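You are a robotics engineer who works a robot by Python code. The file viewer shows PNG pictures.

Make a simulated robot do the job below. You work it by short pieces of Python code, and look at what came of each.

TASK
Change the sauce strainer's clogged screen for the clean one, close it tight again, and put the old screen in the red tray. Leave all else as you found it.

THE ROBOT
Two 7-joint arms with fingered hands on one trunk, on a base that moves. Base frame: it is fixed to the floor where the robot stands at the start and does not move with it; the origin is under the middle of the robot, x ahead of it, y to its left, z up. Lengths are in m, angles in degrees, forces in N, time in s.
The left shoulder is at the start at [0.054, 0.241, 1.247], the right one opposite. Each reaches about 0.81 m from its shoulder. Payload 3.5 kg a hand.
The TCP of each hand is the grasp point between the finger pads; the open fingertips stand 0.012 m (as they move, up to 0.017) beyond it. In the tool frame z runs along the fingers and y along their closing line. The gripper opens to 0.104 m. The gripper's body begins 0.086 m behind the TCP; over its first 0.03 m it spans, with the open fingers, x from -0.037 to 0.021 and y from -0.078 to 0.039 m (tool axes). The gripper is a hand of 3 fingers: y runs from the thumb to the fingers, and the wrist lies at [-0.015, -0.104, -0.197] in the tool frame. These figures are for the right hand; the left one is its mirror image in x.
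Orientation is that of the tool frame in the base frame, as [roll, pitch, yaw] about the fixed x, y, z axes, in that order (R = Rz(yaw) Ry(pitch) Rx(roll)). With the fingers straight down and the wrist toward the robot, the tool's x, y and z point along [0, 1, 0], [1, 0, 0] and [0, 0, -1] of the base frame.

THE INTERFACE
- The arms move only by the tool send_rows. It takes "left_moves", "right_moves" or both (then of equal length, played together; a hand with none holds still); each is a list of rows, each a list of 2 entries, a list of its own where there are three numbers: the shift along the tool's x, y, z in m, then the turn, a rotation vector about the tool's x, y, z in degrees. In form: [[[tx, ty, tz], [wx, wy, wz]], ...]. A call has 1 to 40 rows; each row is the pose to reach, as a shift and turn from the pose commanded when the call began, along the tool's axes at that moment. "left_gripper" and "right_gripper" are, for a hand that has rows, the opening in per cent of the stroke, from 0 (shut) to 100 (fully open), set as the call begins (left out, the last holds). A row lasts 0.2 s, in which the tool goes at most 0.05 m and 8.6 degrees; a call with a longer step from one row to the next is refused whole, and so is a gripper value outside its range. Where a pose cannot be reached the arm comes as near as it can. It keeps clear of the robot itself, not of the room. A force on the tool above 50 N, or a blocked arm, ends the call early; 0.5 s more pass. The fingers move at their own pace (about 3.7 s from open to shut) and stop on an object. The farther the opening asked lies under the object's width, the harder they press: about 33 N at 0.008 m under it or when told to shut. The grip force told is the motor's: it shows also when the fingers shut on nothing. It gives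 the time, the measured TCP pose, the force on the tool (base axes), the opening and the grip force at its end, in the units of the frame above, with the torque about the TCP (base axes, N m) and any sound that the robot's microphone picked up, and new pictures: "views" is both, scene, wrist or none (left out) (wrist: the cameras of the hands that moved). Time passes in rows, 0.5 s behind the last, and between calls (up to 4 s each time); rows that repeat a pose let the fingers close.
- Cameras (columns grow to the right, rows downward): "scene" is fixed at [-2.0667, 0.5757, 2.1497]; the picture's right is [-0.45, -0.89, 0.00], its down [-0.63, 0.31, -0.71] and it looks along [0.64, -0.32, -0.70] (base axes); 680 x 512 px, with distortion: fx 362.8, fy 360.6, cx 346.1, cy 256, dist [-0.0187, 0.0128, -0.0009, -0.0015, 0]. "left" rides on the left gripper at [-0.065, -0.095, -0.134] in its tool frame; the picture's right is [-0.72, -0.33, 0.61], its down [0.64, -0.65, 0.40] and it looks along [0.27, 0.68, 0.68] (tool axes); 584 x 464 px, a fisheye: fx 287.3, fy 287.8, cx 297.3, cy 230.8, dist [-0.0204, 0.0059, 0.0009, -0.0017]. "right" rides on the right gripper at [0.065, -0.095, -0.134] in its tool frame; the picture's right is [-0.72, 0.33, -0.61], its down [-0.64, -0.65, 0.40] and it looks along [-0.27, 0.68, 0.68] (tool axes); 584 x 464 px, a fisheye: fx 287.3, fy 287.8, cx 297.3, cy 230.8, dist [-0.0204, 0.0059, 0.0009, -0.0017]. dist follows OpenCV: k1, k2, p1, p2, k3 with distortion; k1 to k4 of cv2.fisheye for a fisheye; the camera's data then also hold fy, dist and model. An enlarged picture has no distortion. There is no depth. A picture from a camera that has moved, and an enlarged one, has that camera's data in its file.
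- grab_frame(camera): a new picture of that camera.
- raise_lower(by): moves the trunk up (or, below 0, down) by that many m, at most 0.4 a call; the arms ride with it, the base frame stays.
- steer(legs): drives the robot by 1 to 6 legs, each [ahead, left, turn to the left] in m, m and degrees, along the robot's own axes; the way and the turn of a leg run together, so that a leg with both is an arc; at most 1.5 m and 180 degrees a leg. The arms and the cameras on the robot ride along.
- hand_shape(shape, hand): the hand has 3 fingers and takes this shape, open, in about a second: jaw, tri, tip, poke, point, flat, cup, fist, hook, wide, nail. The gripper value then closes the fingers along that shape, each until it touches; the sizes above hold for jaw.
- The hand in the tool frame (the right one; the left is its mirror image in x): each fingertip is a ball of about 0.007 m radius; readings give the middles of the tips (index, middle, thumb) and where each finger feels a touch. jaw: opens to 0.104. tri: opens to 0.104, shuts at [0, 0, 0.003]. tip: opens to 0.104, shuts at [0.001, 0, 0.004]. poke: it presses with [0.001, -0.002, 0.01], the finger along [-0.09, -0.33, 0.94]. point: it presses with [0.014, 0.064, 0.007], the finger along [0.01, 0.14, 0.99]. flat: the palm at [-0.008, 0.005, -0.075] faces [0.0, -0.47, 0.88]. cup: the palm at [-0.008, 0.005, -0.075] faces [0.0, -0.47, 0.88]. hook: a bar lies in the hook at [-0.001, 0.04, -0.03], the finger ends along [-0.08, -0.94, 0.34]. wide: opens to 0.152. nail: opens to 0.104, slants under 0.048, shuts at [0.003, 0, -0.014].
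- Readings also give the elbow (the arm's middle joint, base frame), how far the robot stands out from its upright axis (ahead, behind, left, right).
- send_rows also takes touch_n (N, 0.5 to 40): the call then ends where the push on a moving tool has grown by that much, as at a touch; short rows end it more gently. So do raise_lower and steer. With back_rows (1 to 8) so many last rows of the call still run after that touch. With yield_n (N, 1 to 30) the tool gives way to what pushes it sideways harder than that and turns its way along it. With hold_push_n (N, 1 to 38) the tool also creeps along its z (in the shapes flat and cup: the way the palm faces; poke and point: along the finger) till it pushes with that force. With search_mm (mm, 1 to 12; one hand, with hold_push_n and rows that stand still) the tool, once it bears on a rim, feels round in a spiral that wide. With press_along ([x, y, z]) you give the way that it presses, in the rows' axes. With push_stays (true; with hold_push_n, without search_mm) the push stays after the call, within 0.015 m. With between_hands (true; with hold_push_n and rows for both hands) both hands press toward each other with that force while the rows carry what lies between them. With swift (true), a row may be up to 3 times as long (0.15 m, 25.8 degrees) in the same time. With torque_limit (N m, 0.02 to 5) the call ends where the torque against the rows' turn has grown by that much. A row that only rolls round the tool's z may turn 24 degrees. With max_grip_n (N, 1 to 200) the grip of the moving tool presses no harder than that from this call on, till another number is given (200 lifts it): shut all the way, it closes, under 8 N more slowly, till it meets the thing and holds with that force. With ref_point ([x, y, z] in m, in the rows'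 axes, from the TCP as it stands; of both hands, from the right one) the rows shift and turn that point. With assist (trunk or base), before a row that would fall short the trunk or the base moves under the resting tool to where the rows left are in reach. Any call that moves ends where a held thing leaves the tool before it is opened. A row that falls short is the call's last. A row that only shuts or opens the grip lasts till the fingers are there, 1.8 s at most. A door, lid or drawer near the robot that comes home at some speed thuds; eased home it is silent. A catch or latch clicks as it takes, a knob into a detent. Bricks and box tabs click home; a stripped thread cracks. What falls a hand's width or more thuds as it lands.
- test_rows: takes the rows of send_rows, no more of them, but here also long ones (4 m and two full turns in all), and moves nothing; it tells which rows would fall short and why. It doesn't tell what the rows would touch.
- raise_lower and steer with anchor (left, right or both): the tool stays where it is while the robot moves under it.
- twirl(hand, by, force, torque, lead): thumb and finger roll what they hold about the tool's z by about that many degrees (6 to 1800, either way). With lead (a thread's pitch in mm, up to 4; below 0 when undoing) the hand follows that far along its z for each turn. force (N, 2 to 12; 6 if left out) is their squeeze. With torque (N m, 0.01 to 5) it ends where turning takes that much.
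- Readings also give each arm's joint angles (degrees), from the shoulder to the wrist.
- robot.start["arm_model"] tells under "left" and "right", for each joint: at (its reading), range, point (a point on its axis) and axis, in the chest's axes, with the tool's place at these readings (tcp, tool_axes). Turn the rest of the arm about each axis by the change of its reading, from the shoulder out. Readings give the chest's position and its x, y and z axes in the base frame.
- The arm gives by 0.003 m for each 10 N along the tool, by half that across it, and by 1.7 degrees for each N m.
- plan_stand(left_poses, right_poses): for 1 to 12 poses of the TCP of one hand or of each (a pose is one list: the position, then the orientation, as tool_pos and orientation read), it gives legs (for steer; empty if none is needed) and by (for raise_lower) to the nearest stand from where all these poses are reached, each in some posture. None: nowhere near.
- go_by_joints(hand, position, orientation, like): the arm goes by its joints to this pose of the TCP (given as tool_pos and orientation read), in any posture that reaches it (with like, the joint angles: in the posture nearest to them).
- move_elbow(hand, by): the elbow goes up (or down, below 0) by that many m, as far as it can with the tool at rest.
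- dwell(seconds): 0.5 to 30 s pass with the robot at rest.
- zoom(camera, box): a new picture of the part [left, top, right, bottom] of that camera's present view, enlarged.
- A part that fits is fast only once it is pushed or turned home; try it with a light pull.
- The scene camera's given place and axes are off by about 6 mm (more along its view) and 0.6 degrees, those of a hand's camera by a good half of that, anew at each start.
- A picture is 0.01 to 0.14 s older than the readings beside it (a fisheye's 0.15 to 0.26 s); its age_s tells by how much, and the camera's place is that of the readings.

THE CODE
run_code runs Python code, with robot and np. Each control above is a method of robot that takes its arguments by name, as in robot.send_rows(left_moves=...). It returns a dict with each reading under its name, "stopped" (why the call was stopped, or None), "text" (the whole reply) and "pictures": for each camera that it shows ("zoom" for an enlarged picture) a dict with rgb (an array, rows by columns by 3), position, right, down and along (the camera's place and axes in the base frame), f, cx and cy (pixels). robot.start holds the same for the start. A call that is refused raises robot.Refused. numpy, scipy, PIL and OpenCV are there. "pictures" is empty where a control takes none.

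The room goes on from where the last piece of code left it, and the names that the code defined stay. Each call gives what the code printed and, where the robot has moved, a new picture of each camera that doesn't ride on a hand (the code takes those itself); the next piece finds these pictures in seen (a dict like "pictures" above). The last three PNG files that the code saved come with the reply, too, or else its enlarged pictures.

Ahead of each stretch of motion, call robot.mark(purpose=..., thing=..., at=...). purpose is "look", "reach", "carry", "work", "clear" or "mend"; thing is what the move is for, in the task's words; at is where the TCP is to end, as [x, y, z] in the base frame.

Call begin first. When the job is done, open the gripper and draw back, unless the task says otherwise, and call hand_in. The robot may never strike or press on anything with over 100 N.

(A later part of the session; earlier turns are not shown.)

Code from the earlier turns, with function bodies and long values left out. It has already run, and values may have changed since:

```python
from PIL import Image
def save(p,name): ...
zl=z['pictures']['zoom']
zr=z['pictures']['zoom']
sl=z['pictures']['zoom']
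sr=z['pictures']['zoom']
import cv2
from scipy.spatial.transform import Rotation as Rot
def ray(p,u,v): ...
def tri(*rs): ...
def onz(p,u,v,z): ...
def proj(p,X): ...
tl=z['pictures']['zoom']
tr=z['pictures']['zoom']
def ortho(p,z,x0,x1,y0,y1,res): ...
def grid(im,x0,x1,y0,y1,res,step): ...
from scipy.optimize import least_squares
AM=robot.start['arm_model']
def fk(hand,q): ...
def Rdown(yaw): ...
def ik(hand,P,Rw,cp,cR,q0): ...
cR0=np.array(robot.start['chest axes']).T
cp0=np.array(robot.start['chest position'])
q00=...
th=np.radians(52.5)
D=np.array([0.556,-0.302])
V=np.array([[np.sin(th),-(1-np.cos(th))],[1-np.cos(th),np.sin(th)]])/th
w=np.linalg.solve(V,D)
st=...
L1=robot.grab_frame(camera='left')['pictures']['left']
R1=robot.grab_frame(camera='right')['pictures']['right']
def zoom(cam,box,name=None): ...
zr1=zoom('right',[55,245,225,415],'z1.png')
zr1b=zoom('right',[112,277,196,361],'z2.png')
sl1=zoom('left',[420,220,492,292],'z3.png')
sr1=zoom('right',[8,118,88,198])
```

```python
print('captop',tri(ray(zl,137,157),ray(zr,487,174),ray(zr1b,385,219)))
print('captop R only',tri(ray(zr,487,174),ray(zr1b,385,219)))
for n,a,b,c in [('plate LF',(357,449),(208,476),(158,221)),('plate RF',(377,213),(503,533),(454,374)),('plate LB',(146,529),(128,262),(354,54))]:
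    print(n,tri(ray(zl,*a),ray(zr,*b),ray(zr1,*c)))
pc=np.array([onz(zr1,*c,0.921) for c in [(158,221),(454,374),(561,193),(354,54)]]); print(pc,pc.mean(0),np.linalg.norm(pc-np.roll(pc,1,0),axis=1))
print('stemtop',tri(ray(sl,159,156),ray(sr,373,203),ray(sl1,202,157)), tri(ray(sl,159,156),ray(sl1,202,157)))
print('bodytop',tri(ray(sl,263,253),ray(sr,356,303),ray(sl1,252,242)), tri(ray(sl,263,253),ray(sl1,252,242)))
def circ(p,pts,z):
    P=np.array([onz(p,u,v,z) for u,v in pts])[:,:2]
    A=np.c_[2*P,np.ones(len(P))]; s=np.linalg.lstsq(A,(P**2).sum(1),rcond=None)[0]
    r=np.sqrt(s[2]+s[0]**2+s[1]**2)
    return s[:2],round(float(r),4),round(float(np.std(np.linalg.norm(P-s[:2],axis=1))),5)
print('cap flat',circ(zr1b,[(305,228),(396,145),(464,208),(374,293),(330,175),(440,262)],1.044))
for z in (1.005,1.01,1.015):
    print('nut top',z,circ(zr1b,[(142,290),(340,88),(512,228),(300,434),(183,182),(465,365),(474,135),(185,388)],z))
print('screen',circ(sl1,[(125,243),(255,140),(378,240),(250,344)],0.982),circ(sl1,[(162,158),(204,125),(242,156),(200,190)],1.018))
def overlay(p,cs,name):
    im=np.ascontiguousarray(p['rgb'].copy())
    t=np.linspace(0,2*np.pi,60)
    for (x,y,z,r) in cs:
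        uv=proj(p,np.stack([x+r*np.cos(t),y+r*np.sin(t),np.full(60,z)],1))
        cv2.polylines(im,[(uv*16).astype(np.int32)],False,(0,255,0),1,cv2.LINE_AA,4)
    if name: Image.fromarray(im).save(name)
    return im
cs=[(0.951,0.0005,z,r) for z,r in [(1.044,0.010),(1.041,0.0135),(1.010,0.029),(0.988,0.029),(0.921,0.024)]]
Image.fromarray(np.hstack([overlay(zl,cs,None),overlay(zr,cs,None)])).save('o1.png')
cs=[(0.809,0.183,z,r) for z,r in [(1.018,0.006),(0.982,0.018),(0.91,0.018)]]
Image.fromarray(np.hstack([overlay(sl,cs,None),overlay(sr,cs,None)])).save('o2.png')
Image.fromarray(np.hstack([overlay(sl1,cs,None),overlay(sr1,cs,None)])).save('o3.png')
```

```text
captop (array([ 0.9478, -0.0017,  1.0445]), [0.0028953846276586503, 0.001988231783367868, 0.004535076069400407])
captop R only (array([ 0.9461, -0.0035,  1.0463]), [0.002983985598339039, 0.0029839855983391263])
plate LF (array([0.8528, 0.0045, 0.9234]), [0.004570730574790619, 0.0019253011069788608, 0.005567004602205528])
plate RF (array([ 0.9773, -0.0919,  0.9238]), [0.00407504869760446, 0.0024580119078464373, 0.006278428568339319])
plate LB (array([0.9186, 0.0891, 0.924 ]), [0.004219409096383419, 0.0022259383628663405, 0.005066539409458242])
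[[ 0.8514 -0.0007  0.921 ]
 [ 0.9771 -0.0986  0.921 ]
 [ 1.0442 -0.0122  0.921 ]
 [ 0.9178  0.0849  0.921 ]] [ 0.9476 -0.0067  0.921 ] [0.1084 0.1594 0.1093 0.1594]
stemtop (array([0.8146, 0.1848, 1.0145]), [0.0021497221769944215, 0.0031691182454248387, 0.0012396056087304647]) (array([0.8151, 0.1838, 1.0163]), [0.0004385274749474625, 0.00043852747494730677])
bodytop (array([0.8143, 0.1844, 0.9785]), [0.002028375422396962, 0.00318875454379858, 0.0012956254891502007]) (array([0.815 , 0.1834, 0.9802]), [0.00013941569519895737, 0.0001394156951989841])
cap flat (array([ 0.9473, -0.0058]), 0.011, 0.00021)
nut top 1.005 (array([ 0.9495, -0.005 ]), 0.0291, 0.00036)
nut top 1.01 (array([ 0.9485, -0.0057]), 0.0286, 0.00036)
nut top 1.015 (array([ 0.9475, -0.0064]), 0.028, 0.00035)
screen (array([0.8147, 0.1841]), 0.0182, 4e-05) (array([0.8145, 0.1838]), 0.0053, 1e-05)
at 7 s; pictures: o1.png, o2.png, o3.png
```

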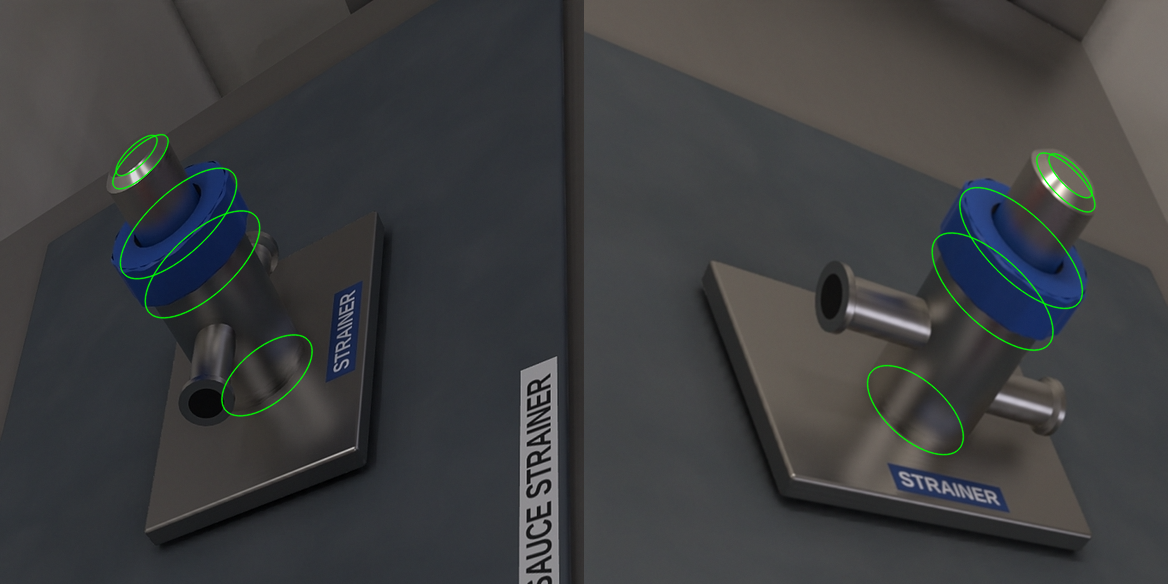

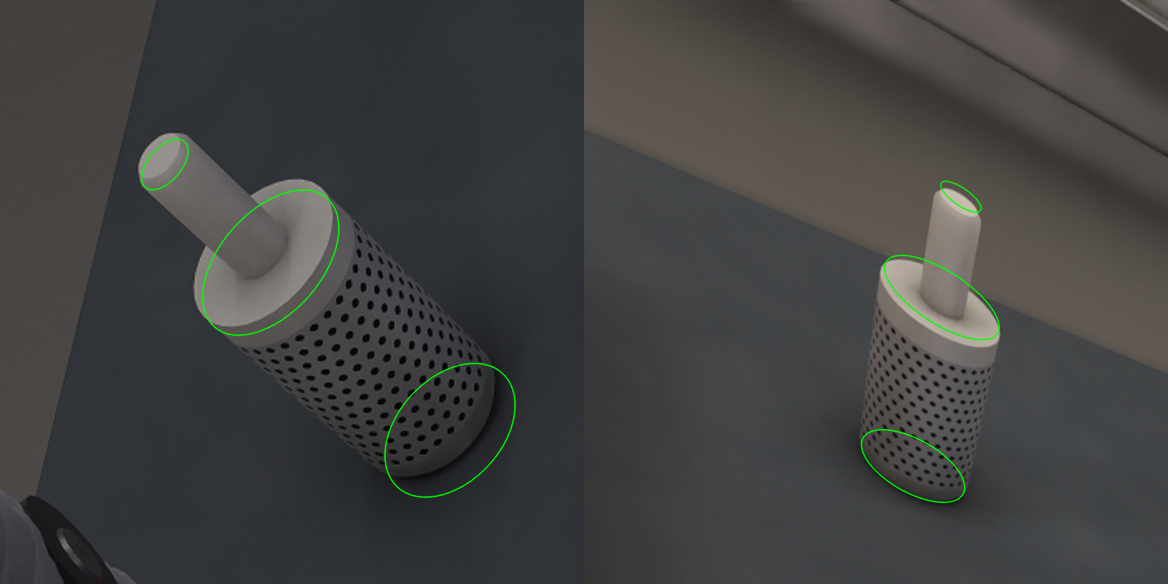

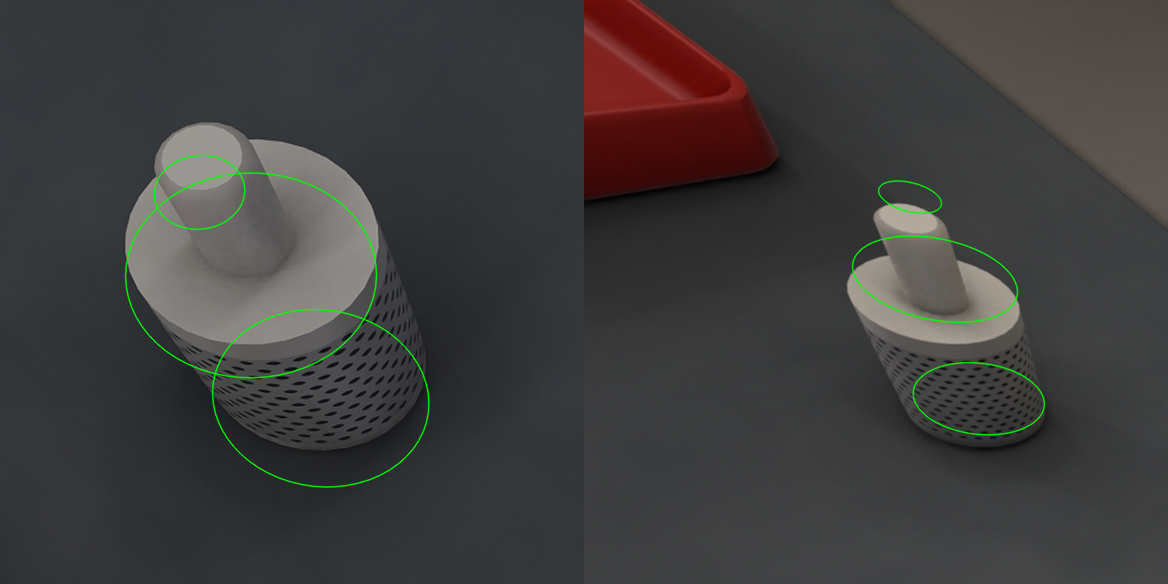

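```python
OBS=[] # (cam, view id, picture, name, u, v)
def add(cam,vid,p,d):
    for n,(u,v) in d.items(): OBS.append((cam,vid,{k:x for k,x in p.items() if k!='rgb'},n,u,v))
add('left','L0',zl,dict(cap=(137,157),pLF=(357,449),pRF=(377,213),pLB=(146,529)))
add('right','R0',zr,dict(cap=(487,174),pLF=(208,476),pRF=(503,533),pLB=(128,262)))
add('right','R1',zr1,dict(pLF=(159,221),pRF=(454,373),pLB=(354,55),pRB=(560,193)))
add('right','R1',zr1b,dict(cap=(385,218.5)))
add('left','L0',sl,dict(stem=(159,156),sbody=(263,253)))
add('right','R0',sr,dict(stem=(373,203),sbody=(356,303)))
add('left','L1',sl1,dict(stem=(202,157),sbody=(251,242)))
add('right','R1',sr1,dict(stem=(324,219),sbody=(350,299)))
add('left','L0',tl,dict(matFL=(515,512)));add('right','R0',tr,dict(matFL=(3,529)))
def corr(p,c,dv=np.zeros(3)):
    q=dict(p); M=np.stack([p['right'],p['down'],p['along']],1)
    M2=M@cv2.Rodrigues(np.array(c[3:6],float))[0]
    q['position']=np.array(p['position'])+M@c[:3]+dv; q['right'],q['down'],q['along']=M2.T
    return q
def BA(verbose=True):
    names=sorted({o[3] for o in OBS if len({x[1] for x in OBS if x[3]==o[3]})>1}); vids=sorted({o[1] for o in OBS})
    ob=[o for o in OBS if o[3] in names]
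    X0=[tri(*[ray(o[2],o[4],o[5]) for o in ob if o[3]==n])[0] for n in names]
    nv=len(vids)
    def f(x):
        c={'left':x[:6],'right':x[6:12]}; dv=x[12:12+6*nv].reshape(-1,6); X=x[12+6*nv:].reshape(-1,3); res=[]
        for cam,vid,p,n,u,v in ob:
            k=vids.index(vid)
            o,d=ray(corr(p,c[cam]+np.r_[0,0,0,dv[k,3:]],dv[k,:3]),u,v); e=X[names.index(n)]-o
            res+=list(np.cross(e/np.linalg.norm(e),d)/0.001)
        for cam in c: res+=list(c[cam][:3]/0.003)+list(c[cam][3:]/0.006)
        return np.r_[res,dv[:,:3].ravel()/0.0007,dv[:,3:].ravel()/0.001]
    s=least_squares(f,np.r_[np.zeros(12+6*nv),np.ravel(X0)],x_scale=0.001)
    sd=np.sqrt(np.diag(np.linalg.inv(s.jac.T@s.jac)))
    C={'left':s.x[:6],'right':s.x[6:12]}; X=dict(zip(names,s.x[12+6*nv:].reshape(-1,3)))
    if verbose:
        print('cost',s.cost,C,sd[:12])
        for i,n in enumerate(names): print(n,X[n],sd[12+6*nv+3*i:15+6*nv+3*i])
    return C,X
CAL,PX=BA()
CMD={'left':[np.array([0.7232,0.2288,1.1324]),Rdown(142.3)],'right':[np.array([1.0072,-0.0056,1.1305]),Rdown(142.3)]}
def rel(hand,P,R):
    p0,R0_=CMD[hand]
    return [[float(v) for v in R0_.T@(np.array(P)-p0)],[float(v) for v in Rot.from_matrix(R0_.T@R).as_rotvec(degrees=True)]]
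S=np.array([0.948,-0.004])
rows=[rel('right',[*S,1.075],Rdown(142.3-75)),rel('right',[*S,1.005],Rdown(142.3-75))]+[rel('right',[*S,1.005],Rdown(142.3+a)) for a in range(-60,136,15)]
print(robot.test_rows(right_moves=rows)['text'])
rows=[rel('right',[*S,1.075],Rdown(142.3-45)),rel('right',[*S,1.005],Rdown(142.3-45))]+[rel('right',[*S,1.005],Rdown(142.3-a)) for a in range(60,136,15)]
print(robot.test_rows(right_moves=rows)['text'])
```

```text
cost 11.19280551201379 {'left': array([ 0.0005,  0.0022, -0.003 ,  0.0051,  0.0035, -0.0052]), 'right': array([ 0.0015, -0.0025,  0.004 , -0.0002,  0.0031,  0.0055])} [0.0021 0.0017 0.0019 0.0035 0.004  0.0038 0.0023 0.0025 0.0021 0.0032
 0.0034 0.0039]
cap [ 0.9505 -0.0024  1.0467] [0.0025 0.0024 0.0029]
matFL [0.475  0.1975 0.9088] [0.0013 0.0018 0.0039]
pLB [0.9225 0.0878 0.9254] [0.0024 0.0021 0.0034]
pLF [0.8566 0.0039 0.9244] [0.0022 0.0024 0.0032]
pRF [ 0.9797 -0.0927  0.9257] [0.003  0.0031 0.0034]
sbody [0.8144 0.1805 0.9806] [0.0017 0.0015 0.0031]
stem [0.8148 0.1812 1.0162] [0.0016 0.0015 0.0029]
right hand would fall short: row 16 (row 16: the arm is stretched; short by 0.001 m and 7.0 degrees; the last pose is in reach with the trunk moved by -0.15 m; with assist the robot looks for a place from which the rows are in reach)
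right fingertips at the last pose, as now bent (base frame): [[0.891, -0.017, 1.003], [0.887, -0.001, 1.002], [1.006, 0.004, 1.004]]
right hand would fall short: row 7, 8 (row 7: the arm is stretched; short by 0.002 m and 4.0 degrees; the last pose is in reach with the trunk moved by -0.05 m; with assist the robot looks for a place from which the rows are in reach)
right fingertips at the last pose, as now bent (base frame): [[0.961, -0.061, 1.003], [0.944, -0.064, 1.002], [0.94, 0.055, 1.004]]
at 7 s; pictures: scene
```

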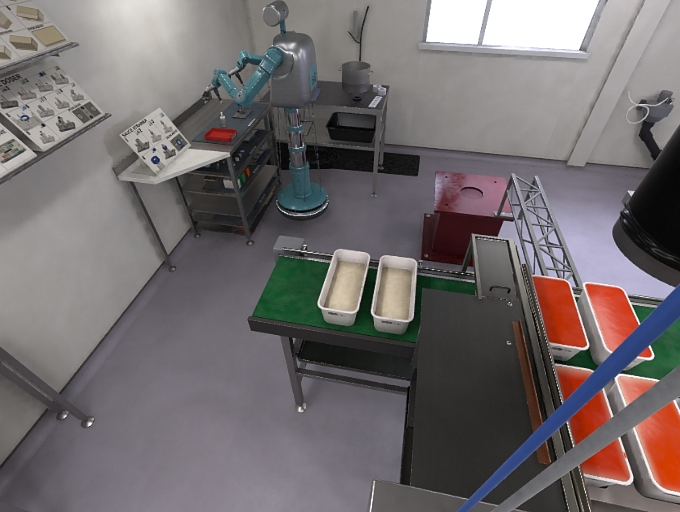

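```python
from scipy.spatial.transform import Slerp
from scipy.interpolate import PchipInterpolator
Y0=142.3
YAW={'left':142.3,'right':142.3}
LOG=[]
def brief(st,hand):
    ks=['tool_pos','orientation','contact_force','moment','finger_gap','grip_force','fingertips','joint angles']
    print('t',st.get('t'),'stopped:',st['stopped'],'| cmd',CMD[hand][0],round(YAW[hand],1))
    print('  ',{k:st.get(hand+'_'+k) for k in ks})
    known=[h+'_'+k for h in ('left','right') for k in ks+['shape','elbow']]+['t','trunk travel left (down, up)','robot x, y, heading','stands out','chest position','chest axes']
    for ln in st['text'].split('\n'):
        if ln.split(':')[0] not in known: print('   >',ln)
def path(hand,wps,v=0.035,w=8.0,blend=0.03):
    """waypoints [x,y,z,yaw] -> poses of a rounded, eased path"""
    P=[np.r_[CMD[hand][0],YAW[hand]]]+[np.array(q,float) for q in wps]
    pts=[P[0]]
    for i in range(1,len(P)-1):
        a,b,c=P[i-1],P[i],P[i+1]
        fa=min(0.5,blend/max(np.linalg.norm((a-b)[:3]),1e-6)); fc=min(0.5,blend/max(np.linalg.norm((c-b)[:3]),1e-6))
        A=b+(a-b)*fa; C=b+(c-b)*fc
        for t in np.linspace(0,1,12): pts.append((1-t)**2*A+2*t*(1-t)*b+t*t*C)
    pts.append(P[-1]); pts=np.array(pts); d=np.diff(pts,axis=0)
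    s=np.r_[0,np.cumsum(np.maximum(np.linalg.norm(d[:,:3],axis=1)/v,np.abs(d[:,3])/w)+1e-9)]
    n=1
    while True:
        k=np.arange(n); sp=np.minimum(1,np.minimum((k+1)*0.4,(n-k)*0.35))
        if sp.sum()>=s[-1]: break
        n+=1
    u=np.cumsum(sp)/sp.sum()*s[-1]
    return np.stack([np.interp(u,s,pts[:,j]) for j in range(4)],1)
def send(poses,grip={},quiet=False,**kw):
    n=max(len(p) for p in poses.values()); args={}
    for h,p in poses.items():
        p=list(p)+[p[-1]]*(n-len(p))
        args[h+'_moves']=[rel(h,q[:3],Rdown(q[3])) for q in p]
    for h,g in grip.items(): args[h+'_gripper']=g
    st=robot.send_rows(**args,**kw)
    for h,p in poses.items():
        if st['stopped'] is None:
            CMD[h]=[np.array(p[-1][:3],float),Rdown(p[-1][3])]; YAW[h]=float(p[-1][3])
        else:
            y=st[h+'_orientation'][2]; y=(y-Y0+180)%360-180+Y0
            CMD[h]=[np.array(st[h+'_tool_pos']),Rdown(y)]; YAW[h]=y
        if not quiet: brief(st,h)
    LOG.append((st,{h:(CMD[h][0].copy(),YAW[h]) for h in CMD}))
    return st
def here(h): return np.r_[CMD[h][0],YAW[h]]
def grab(cam,name=None):
    p=robot.grab_frame(camera=cam)['pictures'][cam]
    if name: save(p,name)
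    return p
def zoom_at(cam,X,half,name=None):
    p=grab(cam); u,v=proj(p,np.array(X,float))[0]; H,W=p['rgb'].shape[:2]
    u=np.clip(u,half,W-half); v=np.clip(v,half,H-half)
    return zoom(cam,[u-half,v-half,u+half,v+half],name)
robot.mark(purpose='reach',thing="sauce strainer's blue nut",at=[0.950,-0.003,1.006])
st=send({'right':path('right',[[0.950,-0.003,1.078,Y0-80]])},{'right':82})
R2=grab('right','r.png'); zr2=zoom_at('right',[0.95,-0.003,0.99],85,'z1.png')
```

```text
t 11.7 stopped: None | cmd [ 0.95  -0.003  1.078] 62.3
   {'tool_pos': [0.9505, -0.0029, 1.0802], 'orientation': [180.0, -0.1, 62.5], 'contact_force': [-0.1, -0.3, -0.2], 'moment': [-0.02, 0.01, 0.03], 'finger_gap': 0.0874, 'grip_force': 0.2, 'fingertips': [[0.0057, 0.0498, 0.0042], [-0.0111, 0.05, 0.0039], [-0.0009, -0.0506, 0.0034]], 'joint angles': [76.5, 7.8, -102.6, 71.9, 60.9, -103.5, 147.7]}
   > right joints allow a turn about the tool's z of: [50.0, -130.0]
at 12 s; pictures: scene, r.png, z1.png
```

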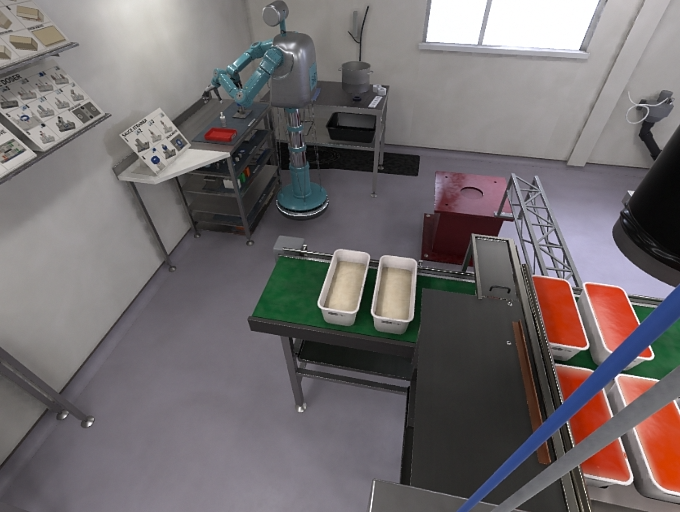

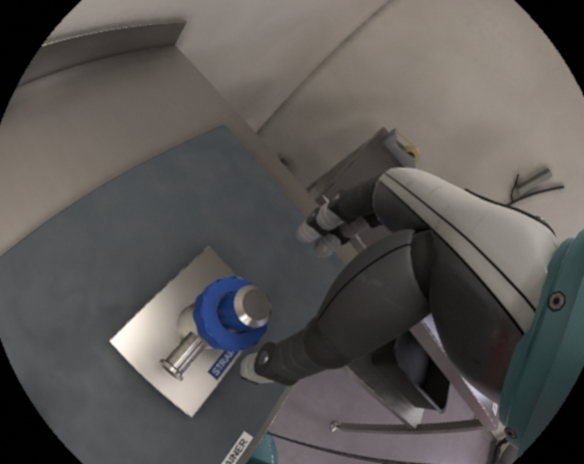

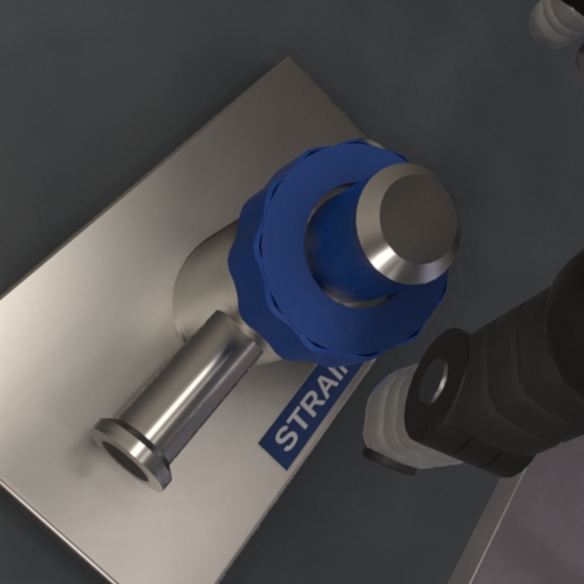

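```python
zr2b=zoom('right',[95,310,215,430],'z2.png')
add('right','R2',zr2,dict(cap=(418,220),pRB=(289,58)))
add('right','R2',R2,dict(pLB=(110.5,341),pLF=(192,416)))
CAL,PX=BA()
c=PX['cap']
cs=[(c[0],c[1],z,r) for z,r in [(c[2],0.0105),(c[2]-0.003,0.014),(c[2]-0.031,0.0285),(c[2]-0.053,0.030),(0.924,0.024)]]
Image.fromarray(np.hstack([overlay(corr(zr2,CAL['right']),cs,None),overlay(corr(zr,CAL['right']),cs,None)])).save('o1.png')
S=c[:2].copy()
rows=[rel('right',[*S,1.005],Rdown(142.3+a)) for a in range(-80,121,10)]
print(robot.test_rows(right_moves=rows)['text'])
print(st['text'])
```

```text
cost 14.372608691048978 {'left': array([-0.0004,  0.0023, -0.0016,  0.0032,  0.0041, -0.0064]), 'right': array([ 0.0013, -0.0051,  0.0048, -0.0011,  0.0015,  0.0028])} [0.0019 0.0015 0.0017 0.003  0.0036 0.0028 0.0016 0.0012 0.0017 0.0019
 0.0022 0.002 ]
cap [ 0.9503 -0.0001  1.046 ] [0.0008 0.0008 0.0024]
matFL [0.4754 0.1982 0.9095] [0.001  0.0014 0.0031]
pLB [0.9218 0.0895 0.9253] [0.0008 0.0008 0.0026]
pLF [0.8564 0.0057 0.9243] [0.0008 0.0008 0.0025]
pRB [ 1.0452 -0.0062  0.9251] [0.0011 0.0009 0.003 ]
pRF [ 0.9795 -0.0906  0.9254] [0.001  0.001  0.0027]
sbody [0.8139 0.1818 0.9805] [0.0008 0.0008 0.0024]
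stem [0.8143 0.1825 1.016 ] [0.0008 0.0008 0.0024]
right hand would fall short: row 20, 21 (row 20: the arm is stretched; short by 0.003 m and 137.0 degrees; another posture of the arm reaches the last pose; with assist the robot looks for a place from which the rows are in reach)
right fingertips at the last pose, as now bent (base frame): [[0.899, 0.001, 1.002], [0.902, 0.017, 1.002], [0.999, -0.007, 1.002]]
t: 11.7
left_tool_pos: [0.7246, 0.2296, 1.1341]
left_orientation: [180.0, -0.1, 142.3]
left_contact_force: [-1.1, 1.1, -1.3]
left_moment: [0.0, -0.01, 0.02]
left_finger_gap: 0.1038
left_grip_force: 0.0
left_shape: jaw
left_fingertips: [[-0.0058, 0.0584, 0.0036], [0.0114, 0.0593, 0.0042], [-0.0005, -0.0589, 0.0019]]
left_joint angles: [36.8, 28.4, -35.7, 101.3, 22.3, -83.5, 36.8]
left_elbow: [0.3914, 0.0808, 1.24]
right_tool_pos: [0.9505, -0.0029, 1.0802]
right_orientation: [180.0, -0.1, 62.5]
right_contact_force: [-0.1, -0.3, -0.2]
right_moment: [-0.02, 0.01, 0.03]
right_finger_gap: 0.0874
right_grip_force: 0.2
right_shape: jaw
right_fingertips: [[0.0057, 0.0498, 0.0042], [-0.0111, 0.05, 0.0039], [-0.0009, -0.0506, 0.0034]]
right_joint angles: [76.5, 7.8, -102.6, 71.9, 60.9, -103.5, 147.7]
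right_elbow: [0.9558, -0.2116, 1.3666]
right joints allow a turn about the tool's z of: [50.0, -130.0]
trunk travel left (down, up): [-0.543, 0.211]
robot x, y, heading: [0.562, -0.3058, 52.1]
stands out: [0.6, 0.24, 0.444, 0.323]
chest position: [0.565, -0.303, 1.4482]
chest axes: [[0.611, 0.7915, -0.0133], [-0.7916, 0.611, 0.0], [0.0081, 0.0105, 0.9999]]
at 12 s; pictures: scene, z2.png, o1.png
```

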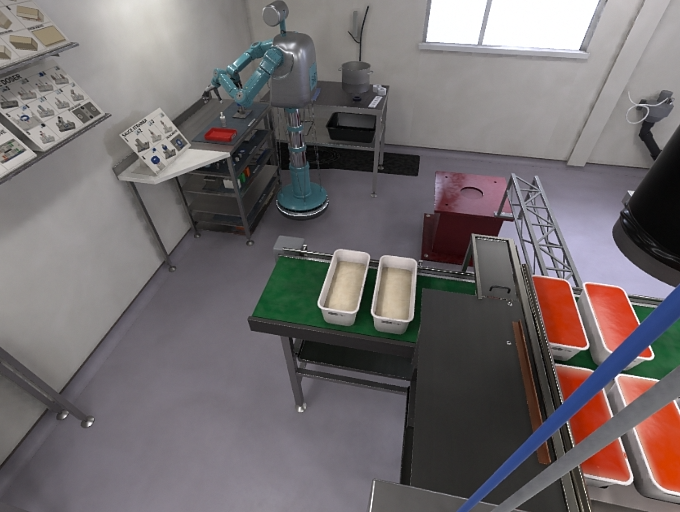

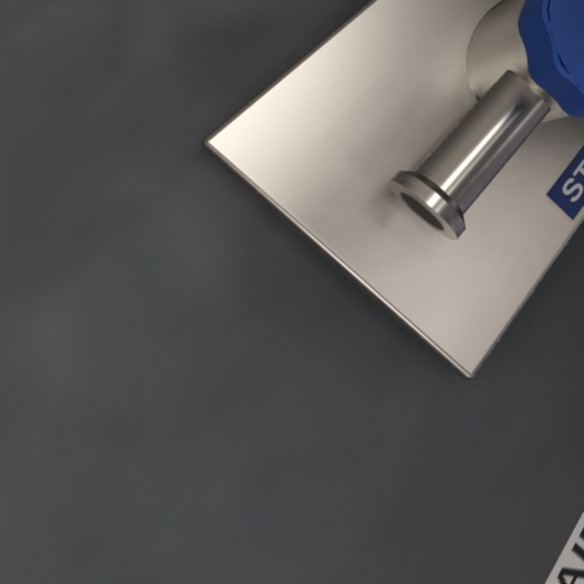

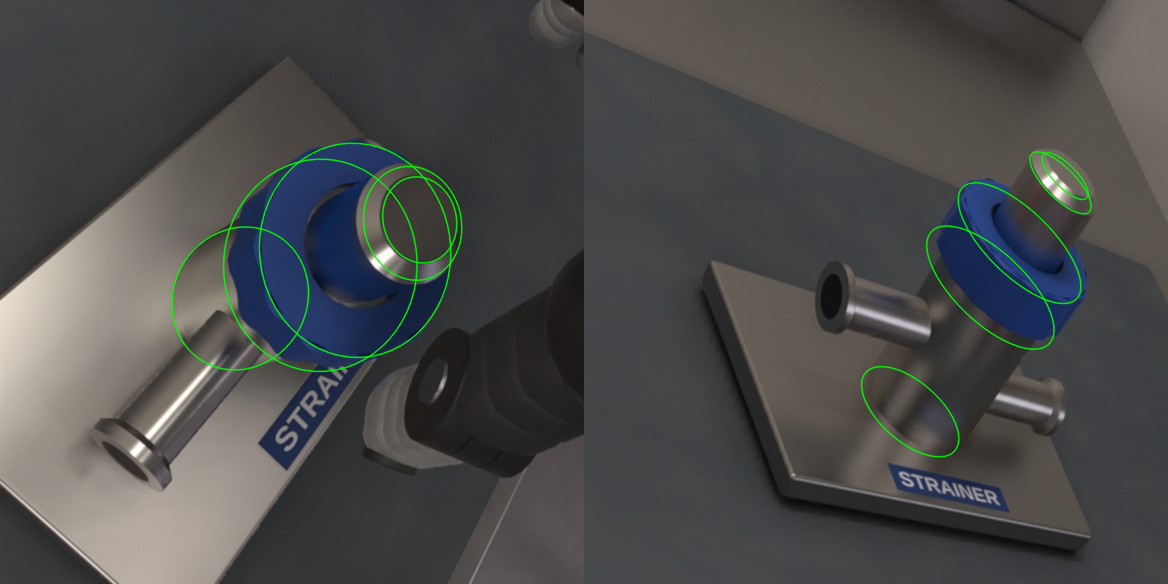

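```python
S=np.array([0.9504,-0.0003])
robot.mark(purpose='reach',thing="sauce strainer's blue nut",at=[*S,1.006])
st=send({'right':path('right',[[*S,1.006,Y0-80]],v=0.02)})
if st['stopped'] is None:
    st=send({'right':[here('right')]*2},{'right':0})
R3=grab('right','r.png'); zr3=zoom_at('right',[*S,1.0],100,'z1.png')
```

```text
t 13.2 stopped: None | cmd [ 0.9504 -0.0003  1.006 ] 62.3
   {'tool_pos': [0.9492, -0.0015, 1.0074], 'orientation': [-180.0, 0.1, 62.6], 'contact_force': [-0.4, 0.1, 1.2], 'moment': [0.0, 0.03, -0.01], 'finger_gap': 0.0874, 'grip_force': 0.2, 'fingertips': [[0.0057, 0.0498, 0.0042], [-0.0111, 0.05, 0.0039], [-0.0009, -0.0506, 0.0034]], 'joint angles': [69.2, 2.4, -106.6, 58.3, 57.4, -94.6, 145.5]}
   > right joints allow a turn about the tool's z of: [30.0, -200.0]
t 15.5 stopped: None | cmd [ 0.9504 -0.0003  1.006 ] 62.3
   {'tool_pos': [0.9487, -0.0015, 1.0079], 'orientation': [-179.9, 0.0, 62.5], 'contact_force': [-1.4, -0.4, 0.1], 'moment': [0.02, 0.07, -0.05], 'finger_gap': 0.0428, 'grip_force': 32.7, 'fingertips': [[0.0067, 0.0318, 0.0038], [-0.0108, 0.0299, 0.0035], [0.0001, -0.0335, 0.0031]], 'joint angles': [69.3, 2.5, -106.6, 58.6, 57.4, -94.6, 145.6]}
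   > left_mean force: [-0.04, -0.17, 0.1]
   > right_mean force: [0.09, -0.02, 0.22]
   > right_touch: [[0.0069, 0.0283, 0.0039], [-0.0097, 0.0257, 0.0039], [0.0004, -0.0294, 0.0028]]
   > right joints allow a turn about the tool's z of: [30.0, -200.0]
at 15 s; pictures: scene, r.png, z1.png
```

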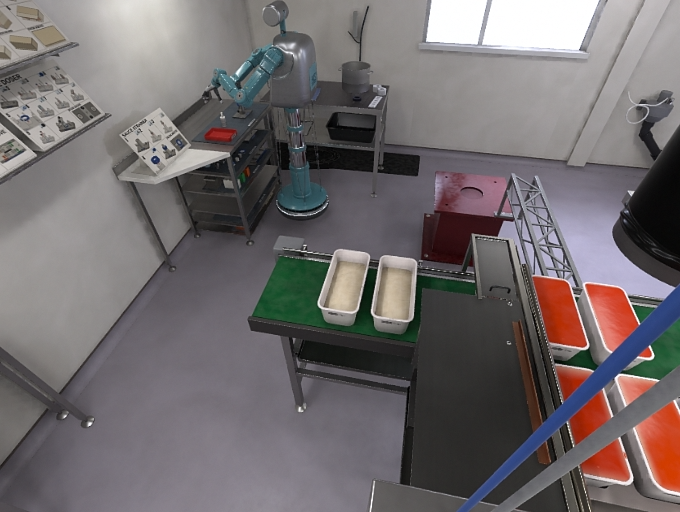

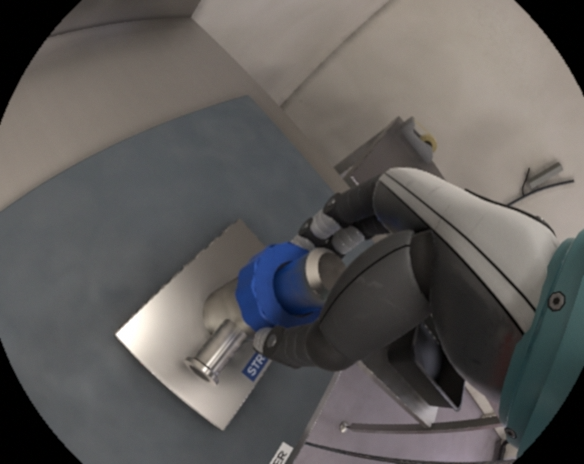

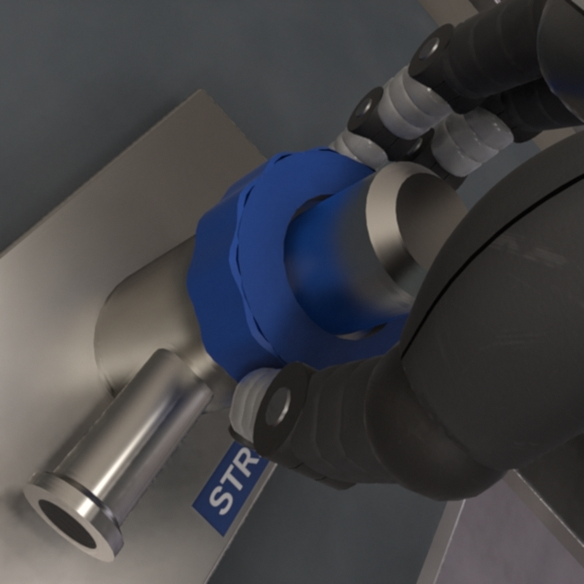

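```python
robot.mark(purpose='work',thing="sauce strainer's blue nut",at=[*S,1.006])
st=send({'right':path('right',[[*S,1.006,Y0-65]],w=3)},torque_limit=1.8)
R4=grab('right','r.png'); zr4=zoom_at('right',[*S,1.0],100,'z1.png')
for P_ in (R3,R4): print(proj(corr(P_,CAL['right']),np.array([PX[k] for k in ('pLB','pLF','pRB')])))
```

```text
t 17.0 stopped: None | cmd [ 0.9504 -0.0003  1.006 ] 77.3
   {'tool_pos': [0.9498, -0.0006, 1.008], 'orientation': [-179.8, 0.4, 77.1], 'contact_force': [-1.2, -2.4, 0.5], 'moment': [0.02, 0.02, -0.06], 'finger_gap': 0.0426, 'grip_force': 32.9, 'fingertips': [[0.0067, 0.0318, 0.0038], [-0.0108, 0.0299, 0.0035], [-0.0009, -0.033, 0.0039]], 'joint angles': [70.9, 6.7, -109.5, 68.5, 52.4, -90.6, 139.4]}
   > right_touch: [[0.0069, 0.0281, 0.0033], [-0.0085, 0.0253, 0.0036], [-0.0005, -0.0293, 0.0023]]
   > right joints allow a turn about the tool's z of: [40.0, -190.0]
[[115.9691 334.2258]
 [221.6672 428.1028]
 [238.5524 220.0339]]
[[112.4833 301.6244]
 [191.8818 424.3536]
 [258.602  230.2369]]
at 17 s; pictures: scene, r.png, z1.png
```

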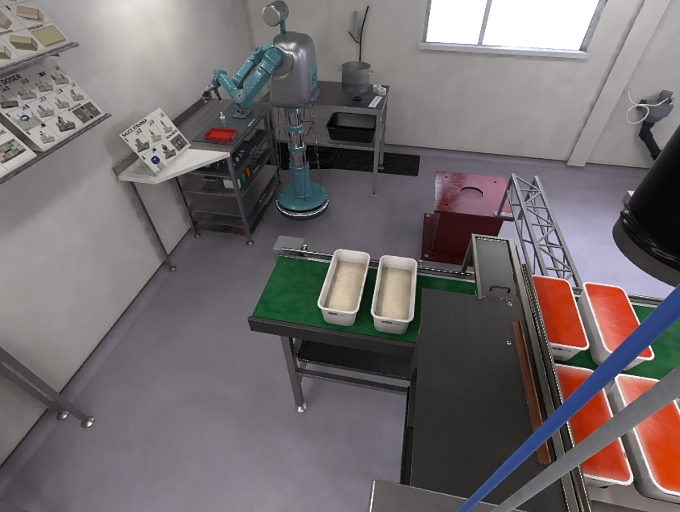

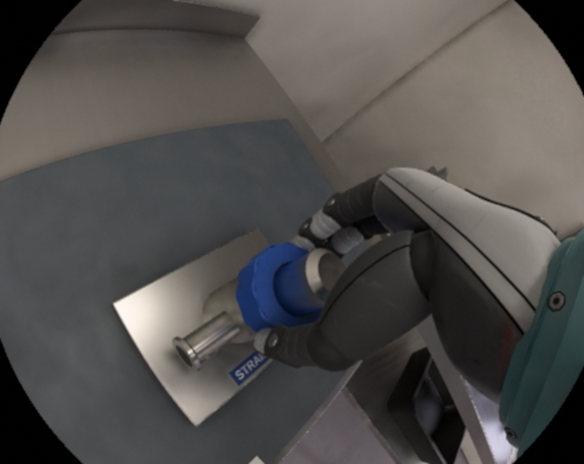

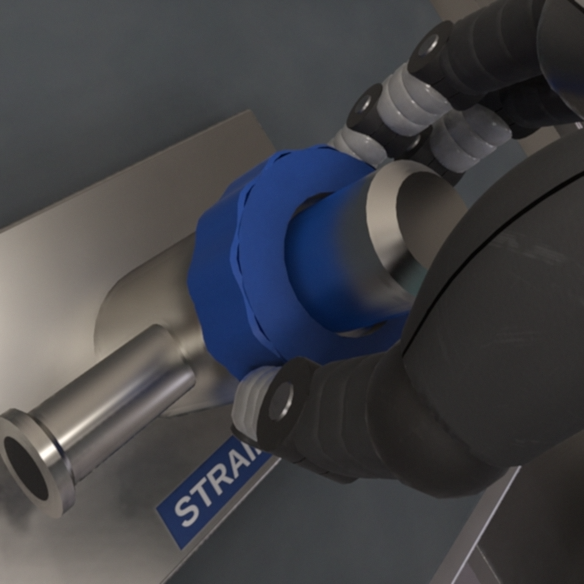

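```python
robot.mark(purpose='work',thing="sauce strainer's blue nut",at=[*S,1.008])
p=path('right',[[*S,1.008,Y0+100]],w=8.4)
st=send({'right':list(p)+[p[-1]]*2},torque_limit=1.8)
R5=grab('right','r.png'); zr5=zoom_at('right',[*S,1.0],100,'z1.png')
print(proj(corr(R5,CAL['right']),np.array([PX[k] for k in ('pLB','pLF','pRF','pRB')])))
```

```text
t 21.9 stopped: None | cmd [ 0.9504 -0.0003  1.008 ] 242.3
   {'tool_pos': [0.9502, 0.0002, 1.0095], 'orientation': [180.0, -0.2, -117.3], 'contact_force': [-1.0, 5.2, 0.2], 'moment': [0.03, 0.02, -0.05], 'finger_gap': 0.042, 'grip_force': 33.4, 'fingertips': [[0.0057, 0.0318, 0.0034], [-0.0106, 0.031, 0.0043], [-0.0009, -0.033, 0.0039]], 'joint angles': [81.2, 16.3, -133.2, 51.7, -15.2, 47.7, 74.9]}
   > left_mean force: [0.17, 0.68, -0.26]
   > right_mean force: [-0.46, 4.83, -0.86]
   > right_touch: [[0.0057, 0.0283, 0.0038], [-0.0102, 0.0264, 0.0048], [-0.001, -0.0283, 0.0028]]
   > right joints allow a turn about the tool's z of: [210.0, -20.0]
[[308.7    300.3342]
 [237.2163 222.3517]
 [113.2069 336.534 ]
 [220.6526 431.6125]]
at 22 s; pictures: scene, r.png, z1.png
```

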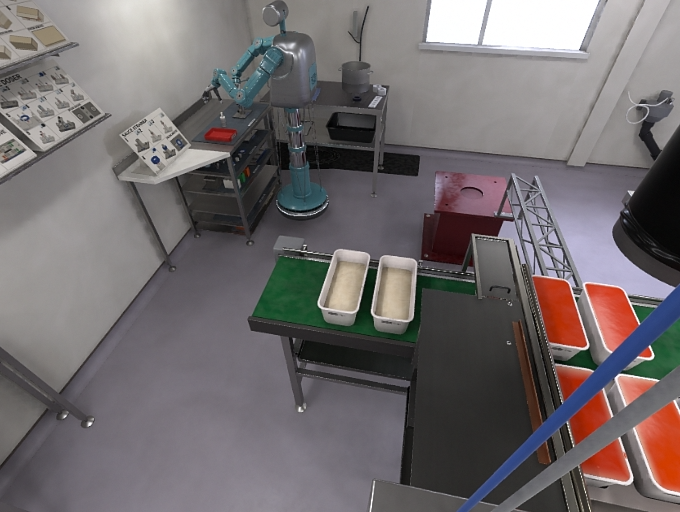

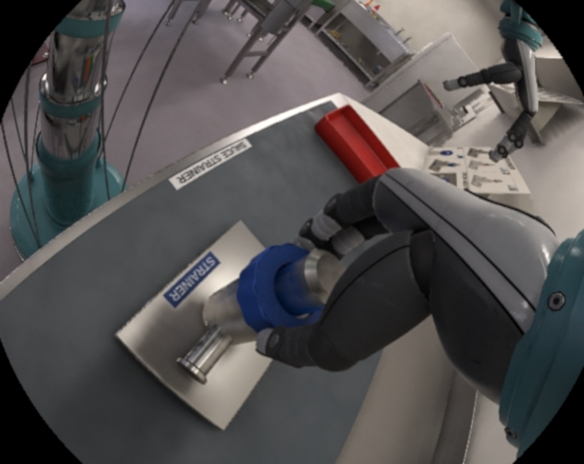

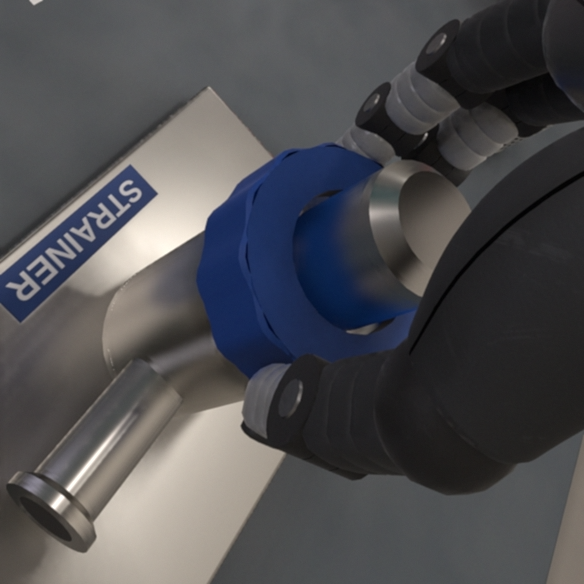

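```python
add('right','R5',zr5,dict(pLF=(209,87)))
add('right','R3',zr3,dict(pRB=(200,90)))
S=np.array([0.9504,0.0004])
robot.mark(purpose='work',thing="sauce strainer's blue nut",at=[*S,1.010])
st=send({'right':[[*S,1.009,Y0+100]]+[[*S,1.010,Y0+100]]*3})
```

```text
t 22.8 stopped: None | cmd [0.9504 0.0004 1.01  ] 242.3
   {'tool_pos': [0.9502, 0.0003, 1.0097], 'orientation': [-179.9, -0.3, -117.3], 'contact_force': [0.7, 4.0, -4.0], 'moment': [0.04, 0.06, -0.01], 'finger_gap': 0.042, 'grip_force': 32.4, 'fingertips': [[0.0057, 0.0318, 0.0034], [-0.0106, 0.0304, 0.0042], [-0.0009, -0.033, 0.0039]], 'joint angles': [80.5, 17.0, -130.7, 51.8, -18.7, 48.0, 76.7]}
   > left_mean force: [-0.09, -0.09, -0.06]
   > right_mean force: [0.52, 2.74, -2.95]
   > right_touch: [[0.0061, 0.0274, 0.0041], [-0.0104, 0.0269, 0.0039], [-0.0018, -0.0291, 0.0036]]
   > right joints allow a turn about the tool's z of: [50.0, -20.0]
at 23 s; pictures: scene
```

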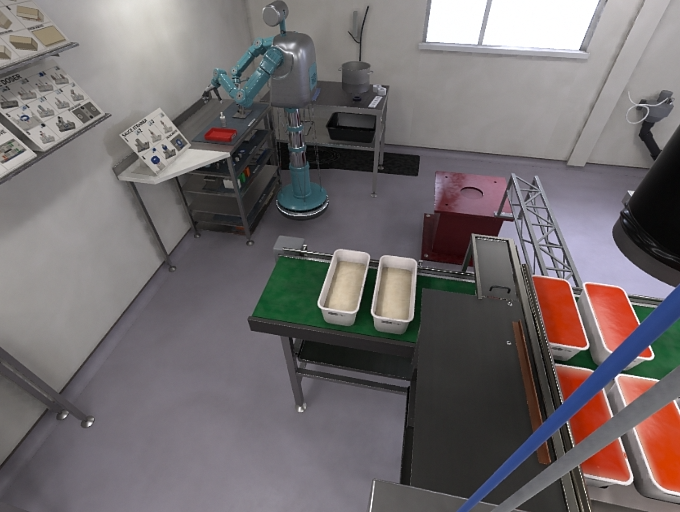

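```python
BOX=[175,190,375,390]
zr6=zoom_at('right',[*S,1.0],100,None)
print(zr5['cx'],zr5['cy'],zr5['f'],zr6['cx'],zr6['cy'],zr6['f'],zr5['position'],zr6['position'])
def look(p,X,half=0.06,n=600):
    """re-render as an upright pinhole view aimed at X"""
    o=np.array(p['position']); a=np.array(X)-o; a/=np.linalg.norm(a)
    r=np.cross(a,[0,0,1.0]); r/=np.linalg.norm(r); d=np.cross(a,r)
    g=np.linspace(-half,half,n); U,V=np.meshgrid(g,g)
    P=np.array(X)+U.reshape(-1,1)*r+V.reshape(-1,1)*d
    uv=proj(p,P).reshape(n,n,2).astype(np.float32)
    im=cv2.remap(p['rgb'],uv[...,0],uv[...,1],cv2.INTER_CUBIC)
    return dict(rgb=im,position=o,right=r,down=d,along=a,f=np.linalg.norm(np.array(X)-o)*(n-1)/(2*half),cx=(n-1)/2,cy=(n-1)/2)
Image.fromarray(np.hstack([look(corr(q,CAL['right']),[*S,1.01],0.045,500)['rgb'] for q in (zr3,zr5,zr6)])).save('o1.png')
p=path('right',[[*S,1.008,Y0-79.9]],w=8.4)
print(robot.test_rows(right_moves=[rel('right',q[:3],Rdown(q[3])) for q in p])['text'])
print(robot.test_rows(right_moves=[[[0,0,0],[0,0,a]] for a in range(18,181,18)])['text'])
```

```text
350.8 112.6 705.3 350.8 103.8 702.2 [ 1.0051 -0.0995  1.1423] [ 1.0036 -0.0989  1.1438]
every row is in reach
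right fingertips at the last pose, as now bent (base frame): [[0.981, -0.009, 1.005], [0.971, -0.023, 1.005], [0.92, 0.015, 1.006]]
every row is in reach
right fingertips at the last pose, as now bent (base frame): [[0.981, -0.009, 1.007], [0.971, -0.023, 1.007], [0.92, 0.015, 1.008]]
at 23 s; pictures: scene, o1.png
```

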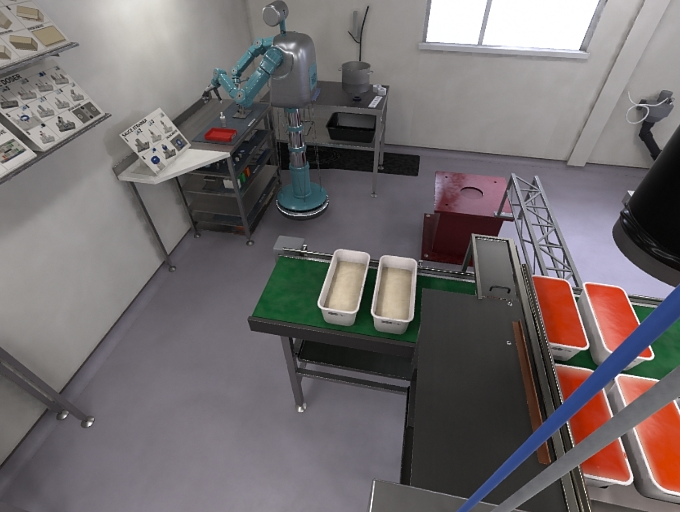

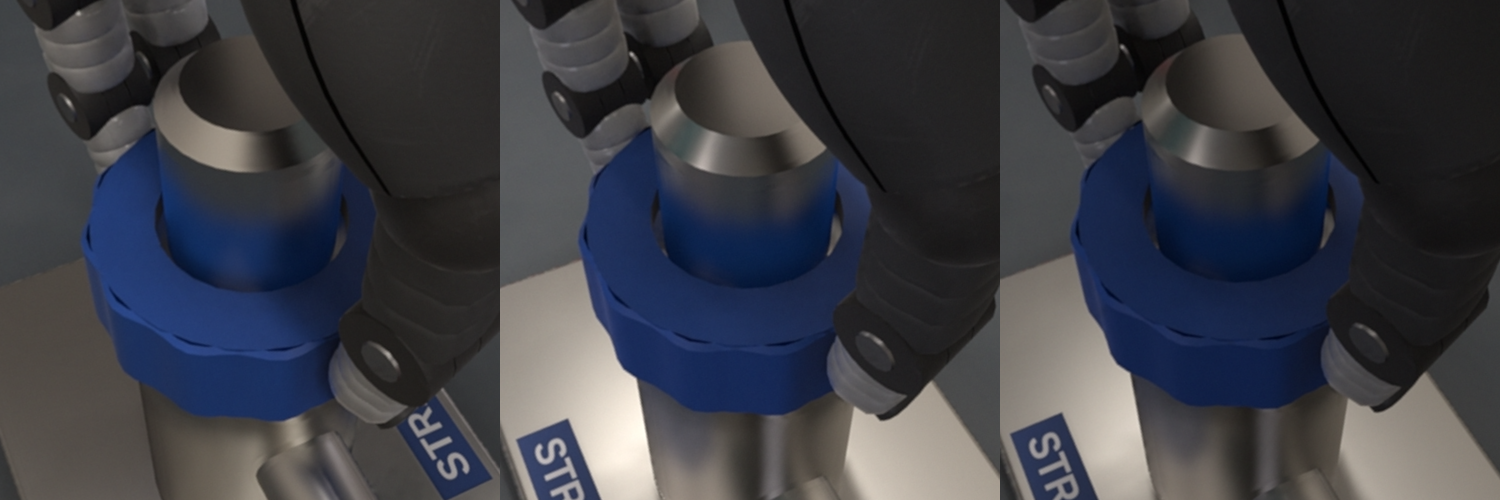

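```python
def swing(hand,yaw,opening,w=14):
    """open first, then roll back about the tool's z"""
    d=YAW[hand]-yaw
    p=path(hand,[[*CMD[hand][0],yaw]],w=w)
    rows=[[[0,0,0],[0,0,0]]]+[[[0,0,0],[0,0,float(YAW[hand]-q[3])]] for q in p]
    st=robot.send_rows(**{hand+'_moves':rows,hand+'_gripper':opening})
    if st['stopped'] is None:
        YAW[hand]=yaw; CMD[hand][1]=Rdown(yaw)
    brief(st,hand); LOG.append((st,{h:(CMD[h][0].copy(),YAW[h]) for h in CMD}))
    return st
robot.mark(purpose='work',thing="sauce strainer's blue nut",at=[*S,1.010])
st=swing('right',Y0-80,76)
zr7=zoom_at('right',[*S,1.0],100,'z1.png')
```

```text
t 27.9 stopped: None | cmd [0.9504 0.0004 1.01  ] 62.3
   {'tool_pos': [0.9495, -0.0004, 1.0117], 'orientation': [-180.0, 0.1, 62.2], 'contact_force': [0.7, -0.5, -0.2], 'moment': [0.0, 0.04, -0.01], 'finger_gap': 0.0809, 'grip_force': 0.1, 'fingertips': [[0.0054, 0.047, 0.0035], [-0.0112, 0.0471, 0.0043], [-0.0008, -0.0473, 0.0027]], 'joint angles': [67.6, 2.8, -102.3, 58.3, 53.9, -96.9, 144.1]}
   > right joints allow a turn about the tool's z of: [30.0, -140.0]
at 28 s; pictures: scene, z1.png
```

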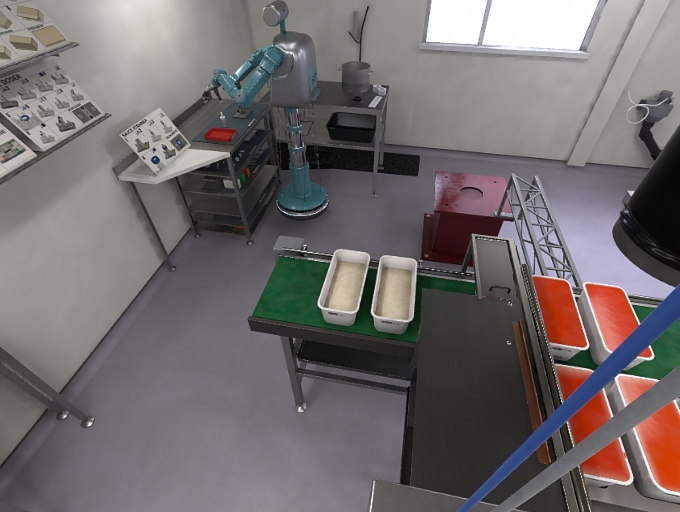

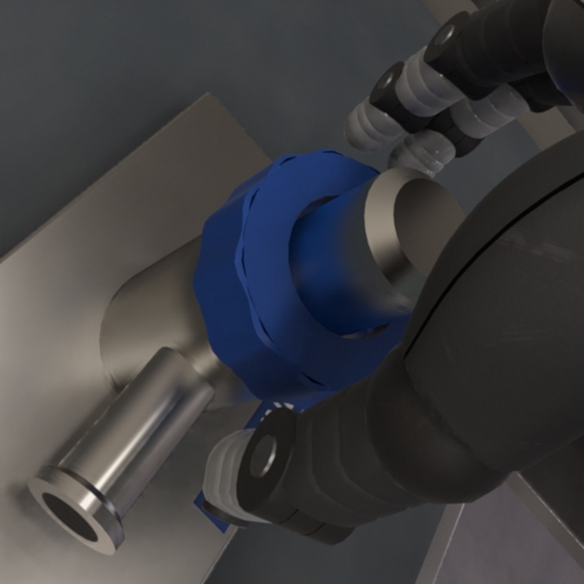

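```python
def rel4(h,q):
    p0,R0_=CMD[h]
    return [[float(v) for v in R0_.T@(np.array(q[:3])-p0)],[0.0,0.0,float(YAW[h]-q[3])]]
def send(poses,grip={},quiet=False,**kw):
    n=max(len(p) for p in poses.values()); args={}
    for h,p in poses.items():
        p=list(p)+[p[-1]]*(n-len(p))
        args[h+'_moves']=[rel4(h,q) for q in p]
    for h,g in grip.items(): args[h+'_gripper']=g
    st=robot.send_rows(**args,**kw)
    for h,p in poses.items():
        if st['stopped'] is None:
            CMD[h]=[np.array(p[-1][:3],float),Rdown(p[-1][3])]; YAW[h]=float(p[-1][3])
        else:
            y=st[h+'_orientation'][2]; y=(y-Y0+180)%360-180+Y0
            CMD[h]=[np.array(st[h+'_tool_pos']),Rdown(y)]; YAW[h]=y
        if not quiet: brief(st,h)
    LOG.append((st,{h:(CMD[h][0].copy(),YAW[h]) for h in CMD}))
    return st
robot.mark(purpose='work',thing="sauce strainer's blue nut",at=[*S,1.015])
p=path('right',[[*S,1.015,Y0+100]],w=8.4)
st=send({'right':[here('right')]+list(p)+[p[-1]]*2},{'right':0})
zr8=zoom_at('right',[*S,1.0],100,'z1.png')
Image.fromarray(np.hstack([look(corr(q,CAL['right']),[*S,1.01],0.045,500)['rgb'] for q in (zr3,zr6,zr8)])).save('o1.png')
```

```text
t 35.0 stopped: None | cmd [0.9504 0.0004 1.015 ] 242.3
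   {'tool_pos': [0.9496, -0.001, 1.0139], 'orientation': [-179.8, -0.3, -117.6], 'contact_force': [0.4, -2.0, -11.6], 'moment': [0.02, -0.02, 0.0], 'finger_gap': 0.0419, 'grip_force': 33.1, 'fingertips': [[0.0057, 0.0318, 0.0041], [-0.0119, 0.0313, 0.004], [-0.001, -0.0336, 0.0022]], 'joint angles': [81.3, 17.8, -130.2, 53.8, -19.9, 47.3, 78.1]}
   > left_mean force: [0.0, 0.09, -0.03]
   > right_mean force: [0.38, -0.76, -11.81]
   > right_touch: [[0.005, 0.0279, 0.004], [-0.01, 0.0271, 0.0039], [-0.0003, -0.0287, 0.0024]]
   > right joints allow a turn about the tool's z of: [50.0, -20.0]
at 35 s; pictures: scene, z1.png, o1.png
```

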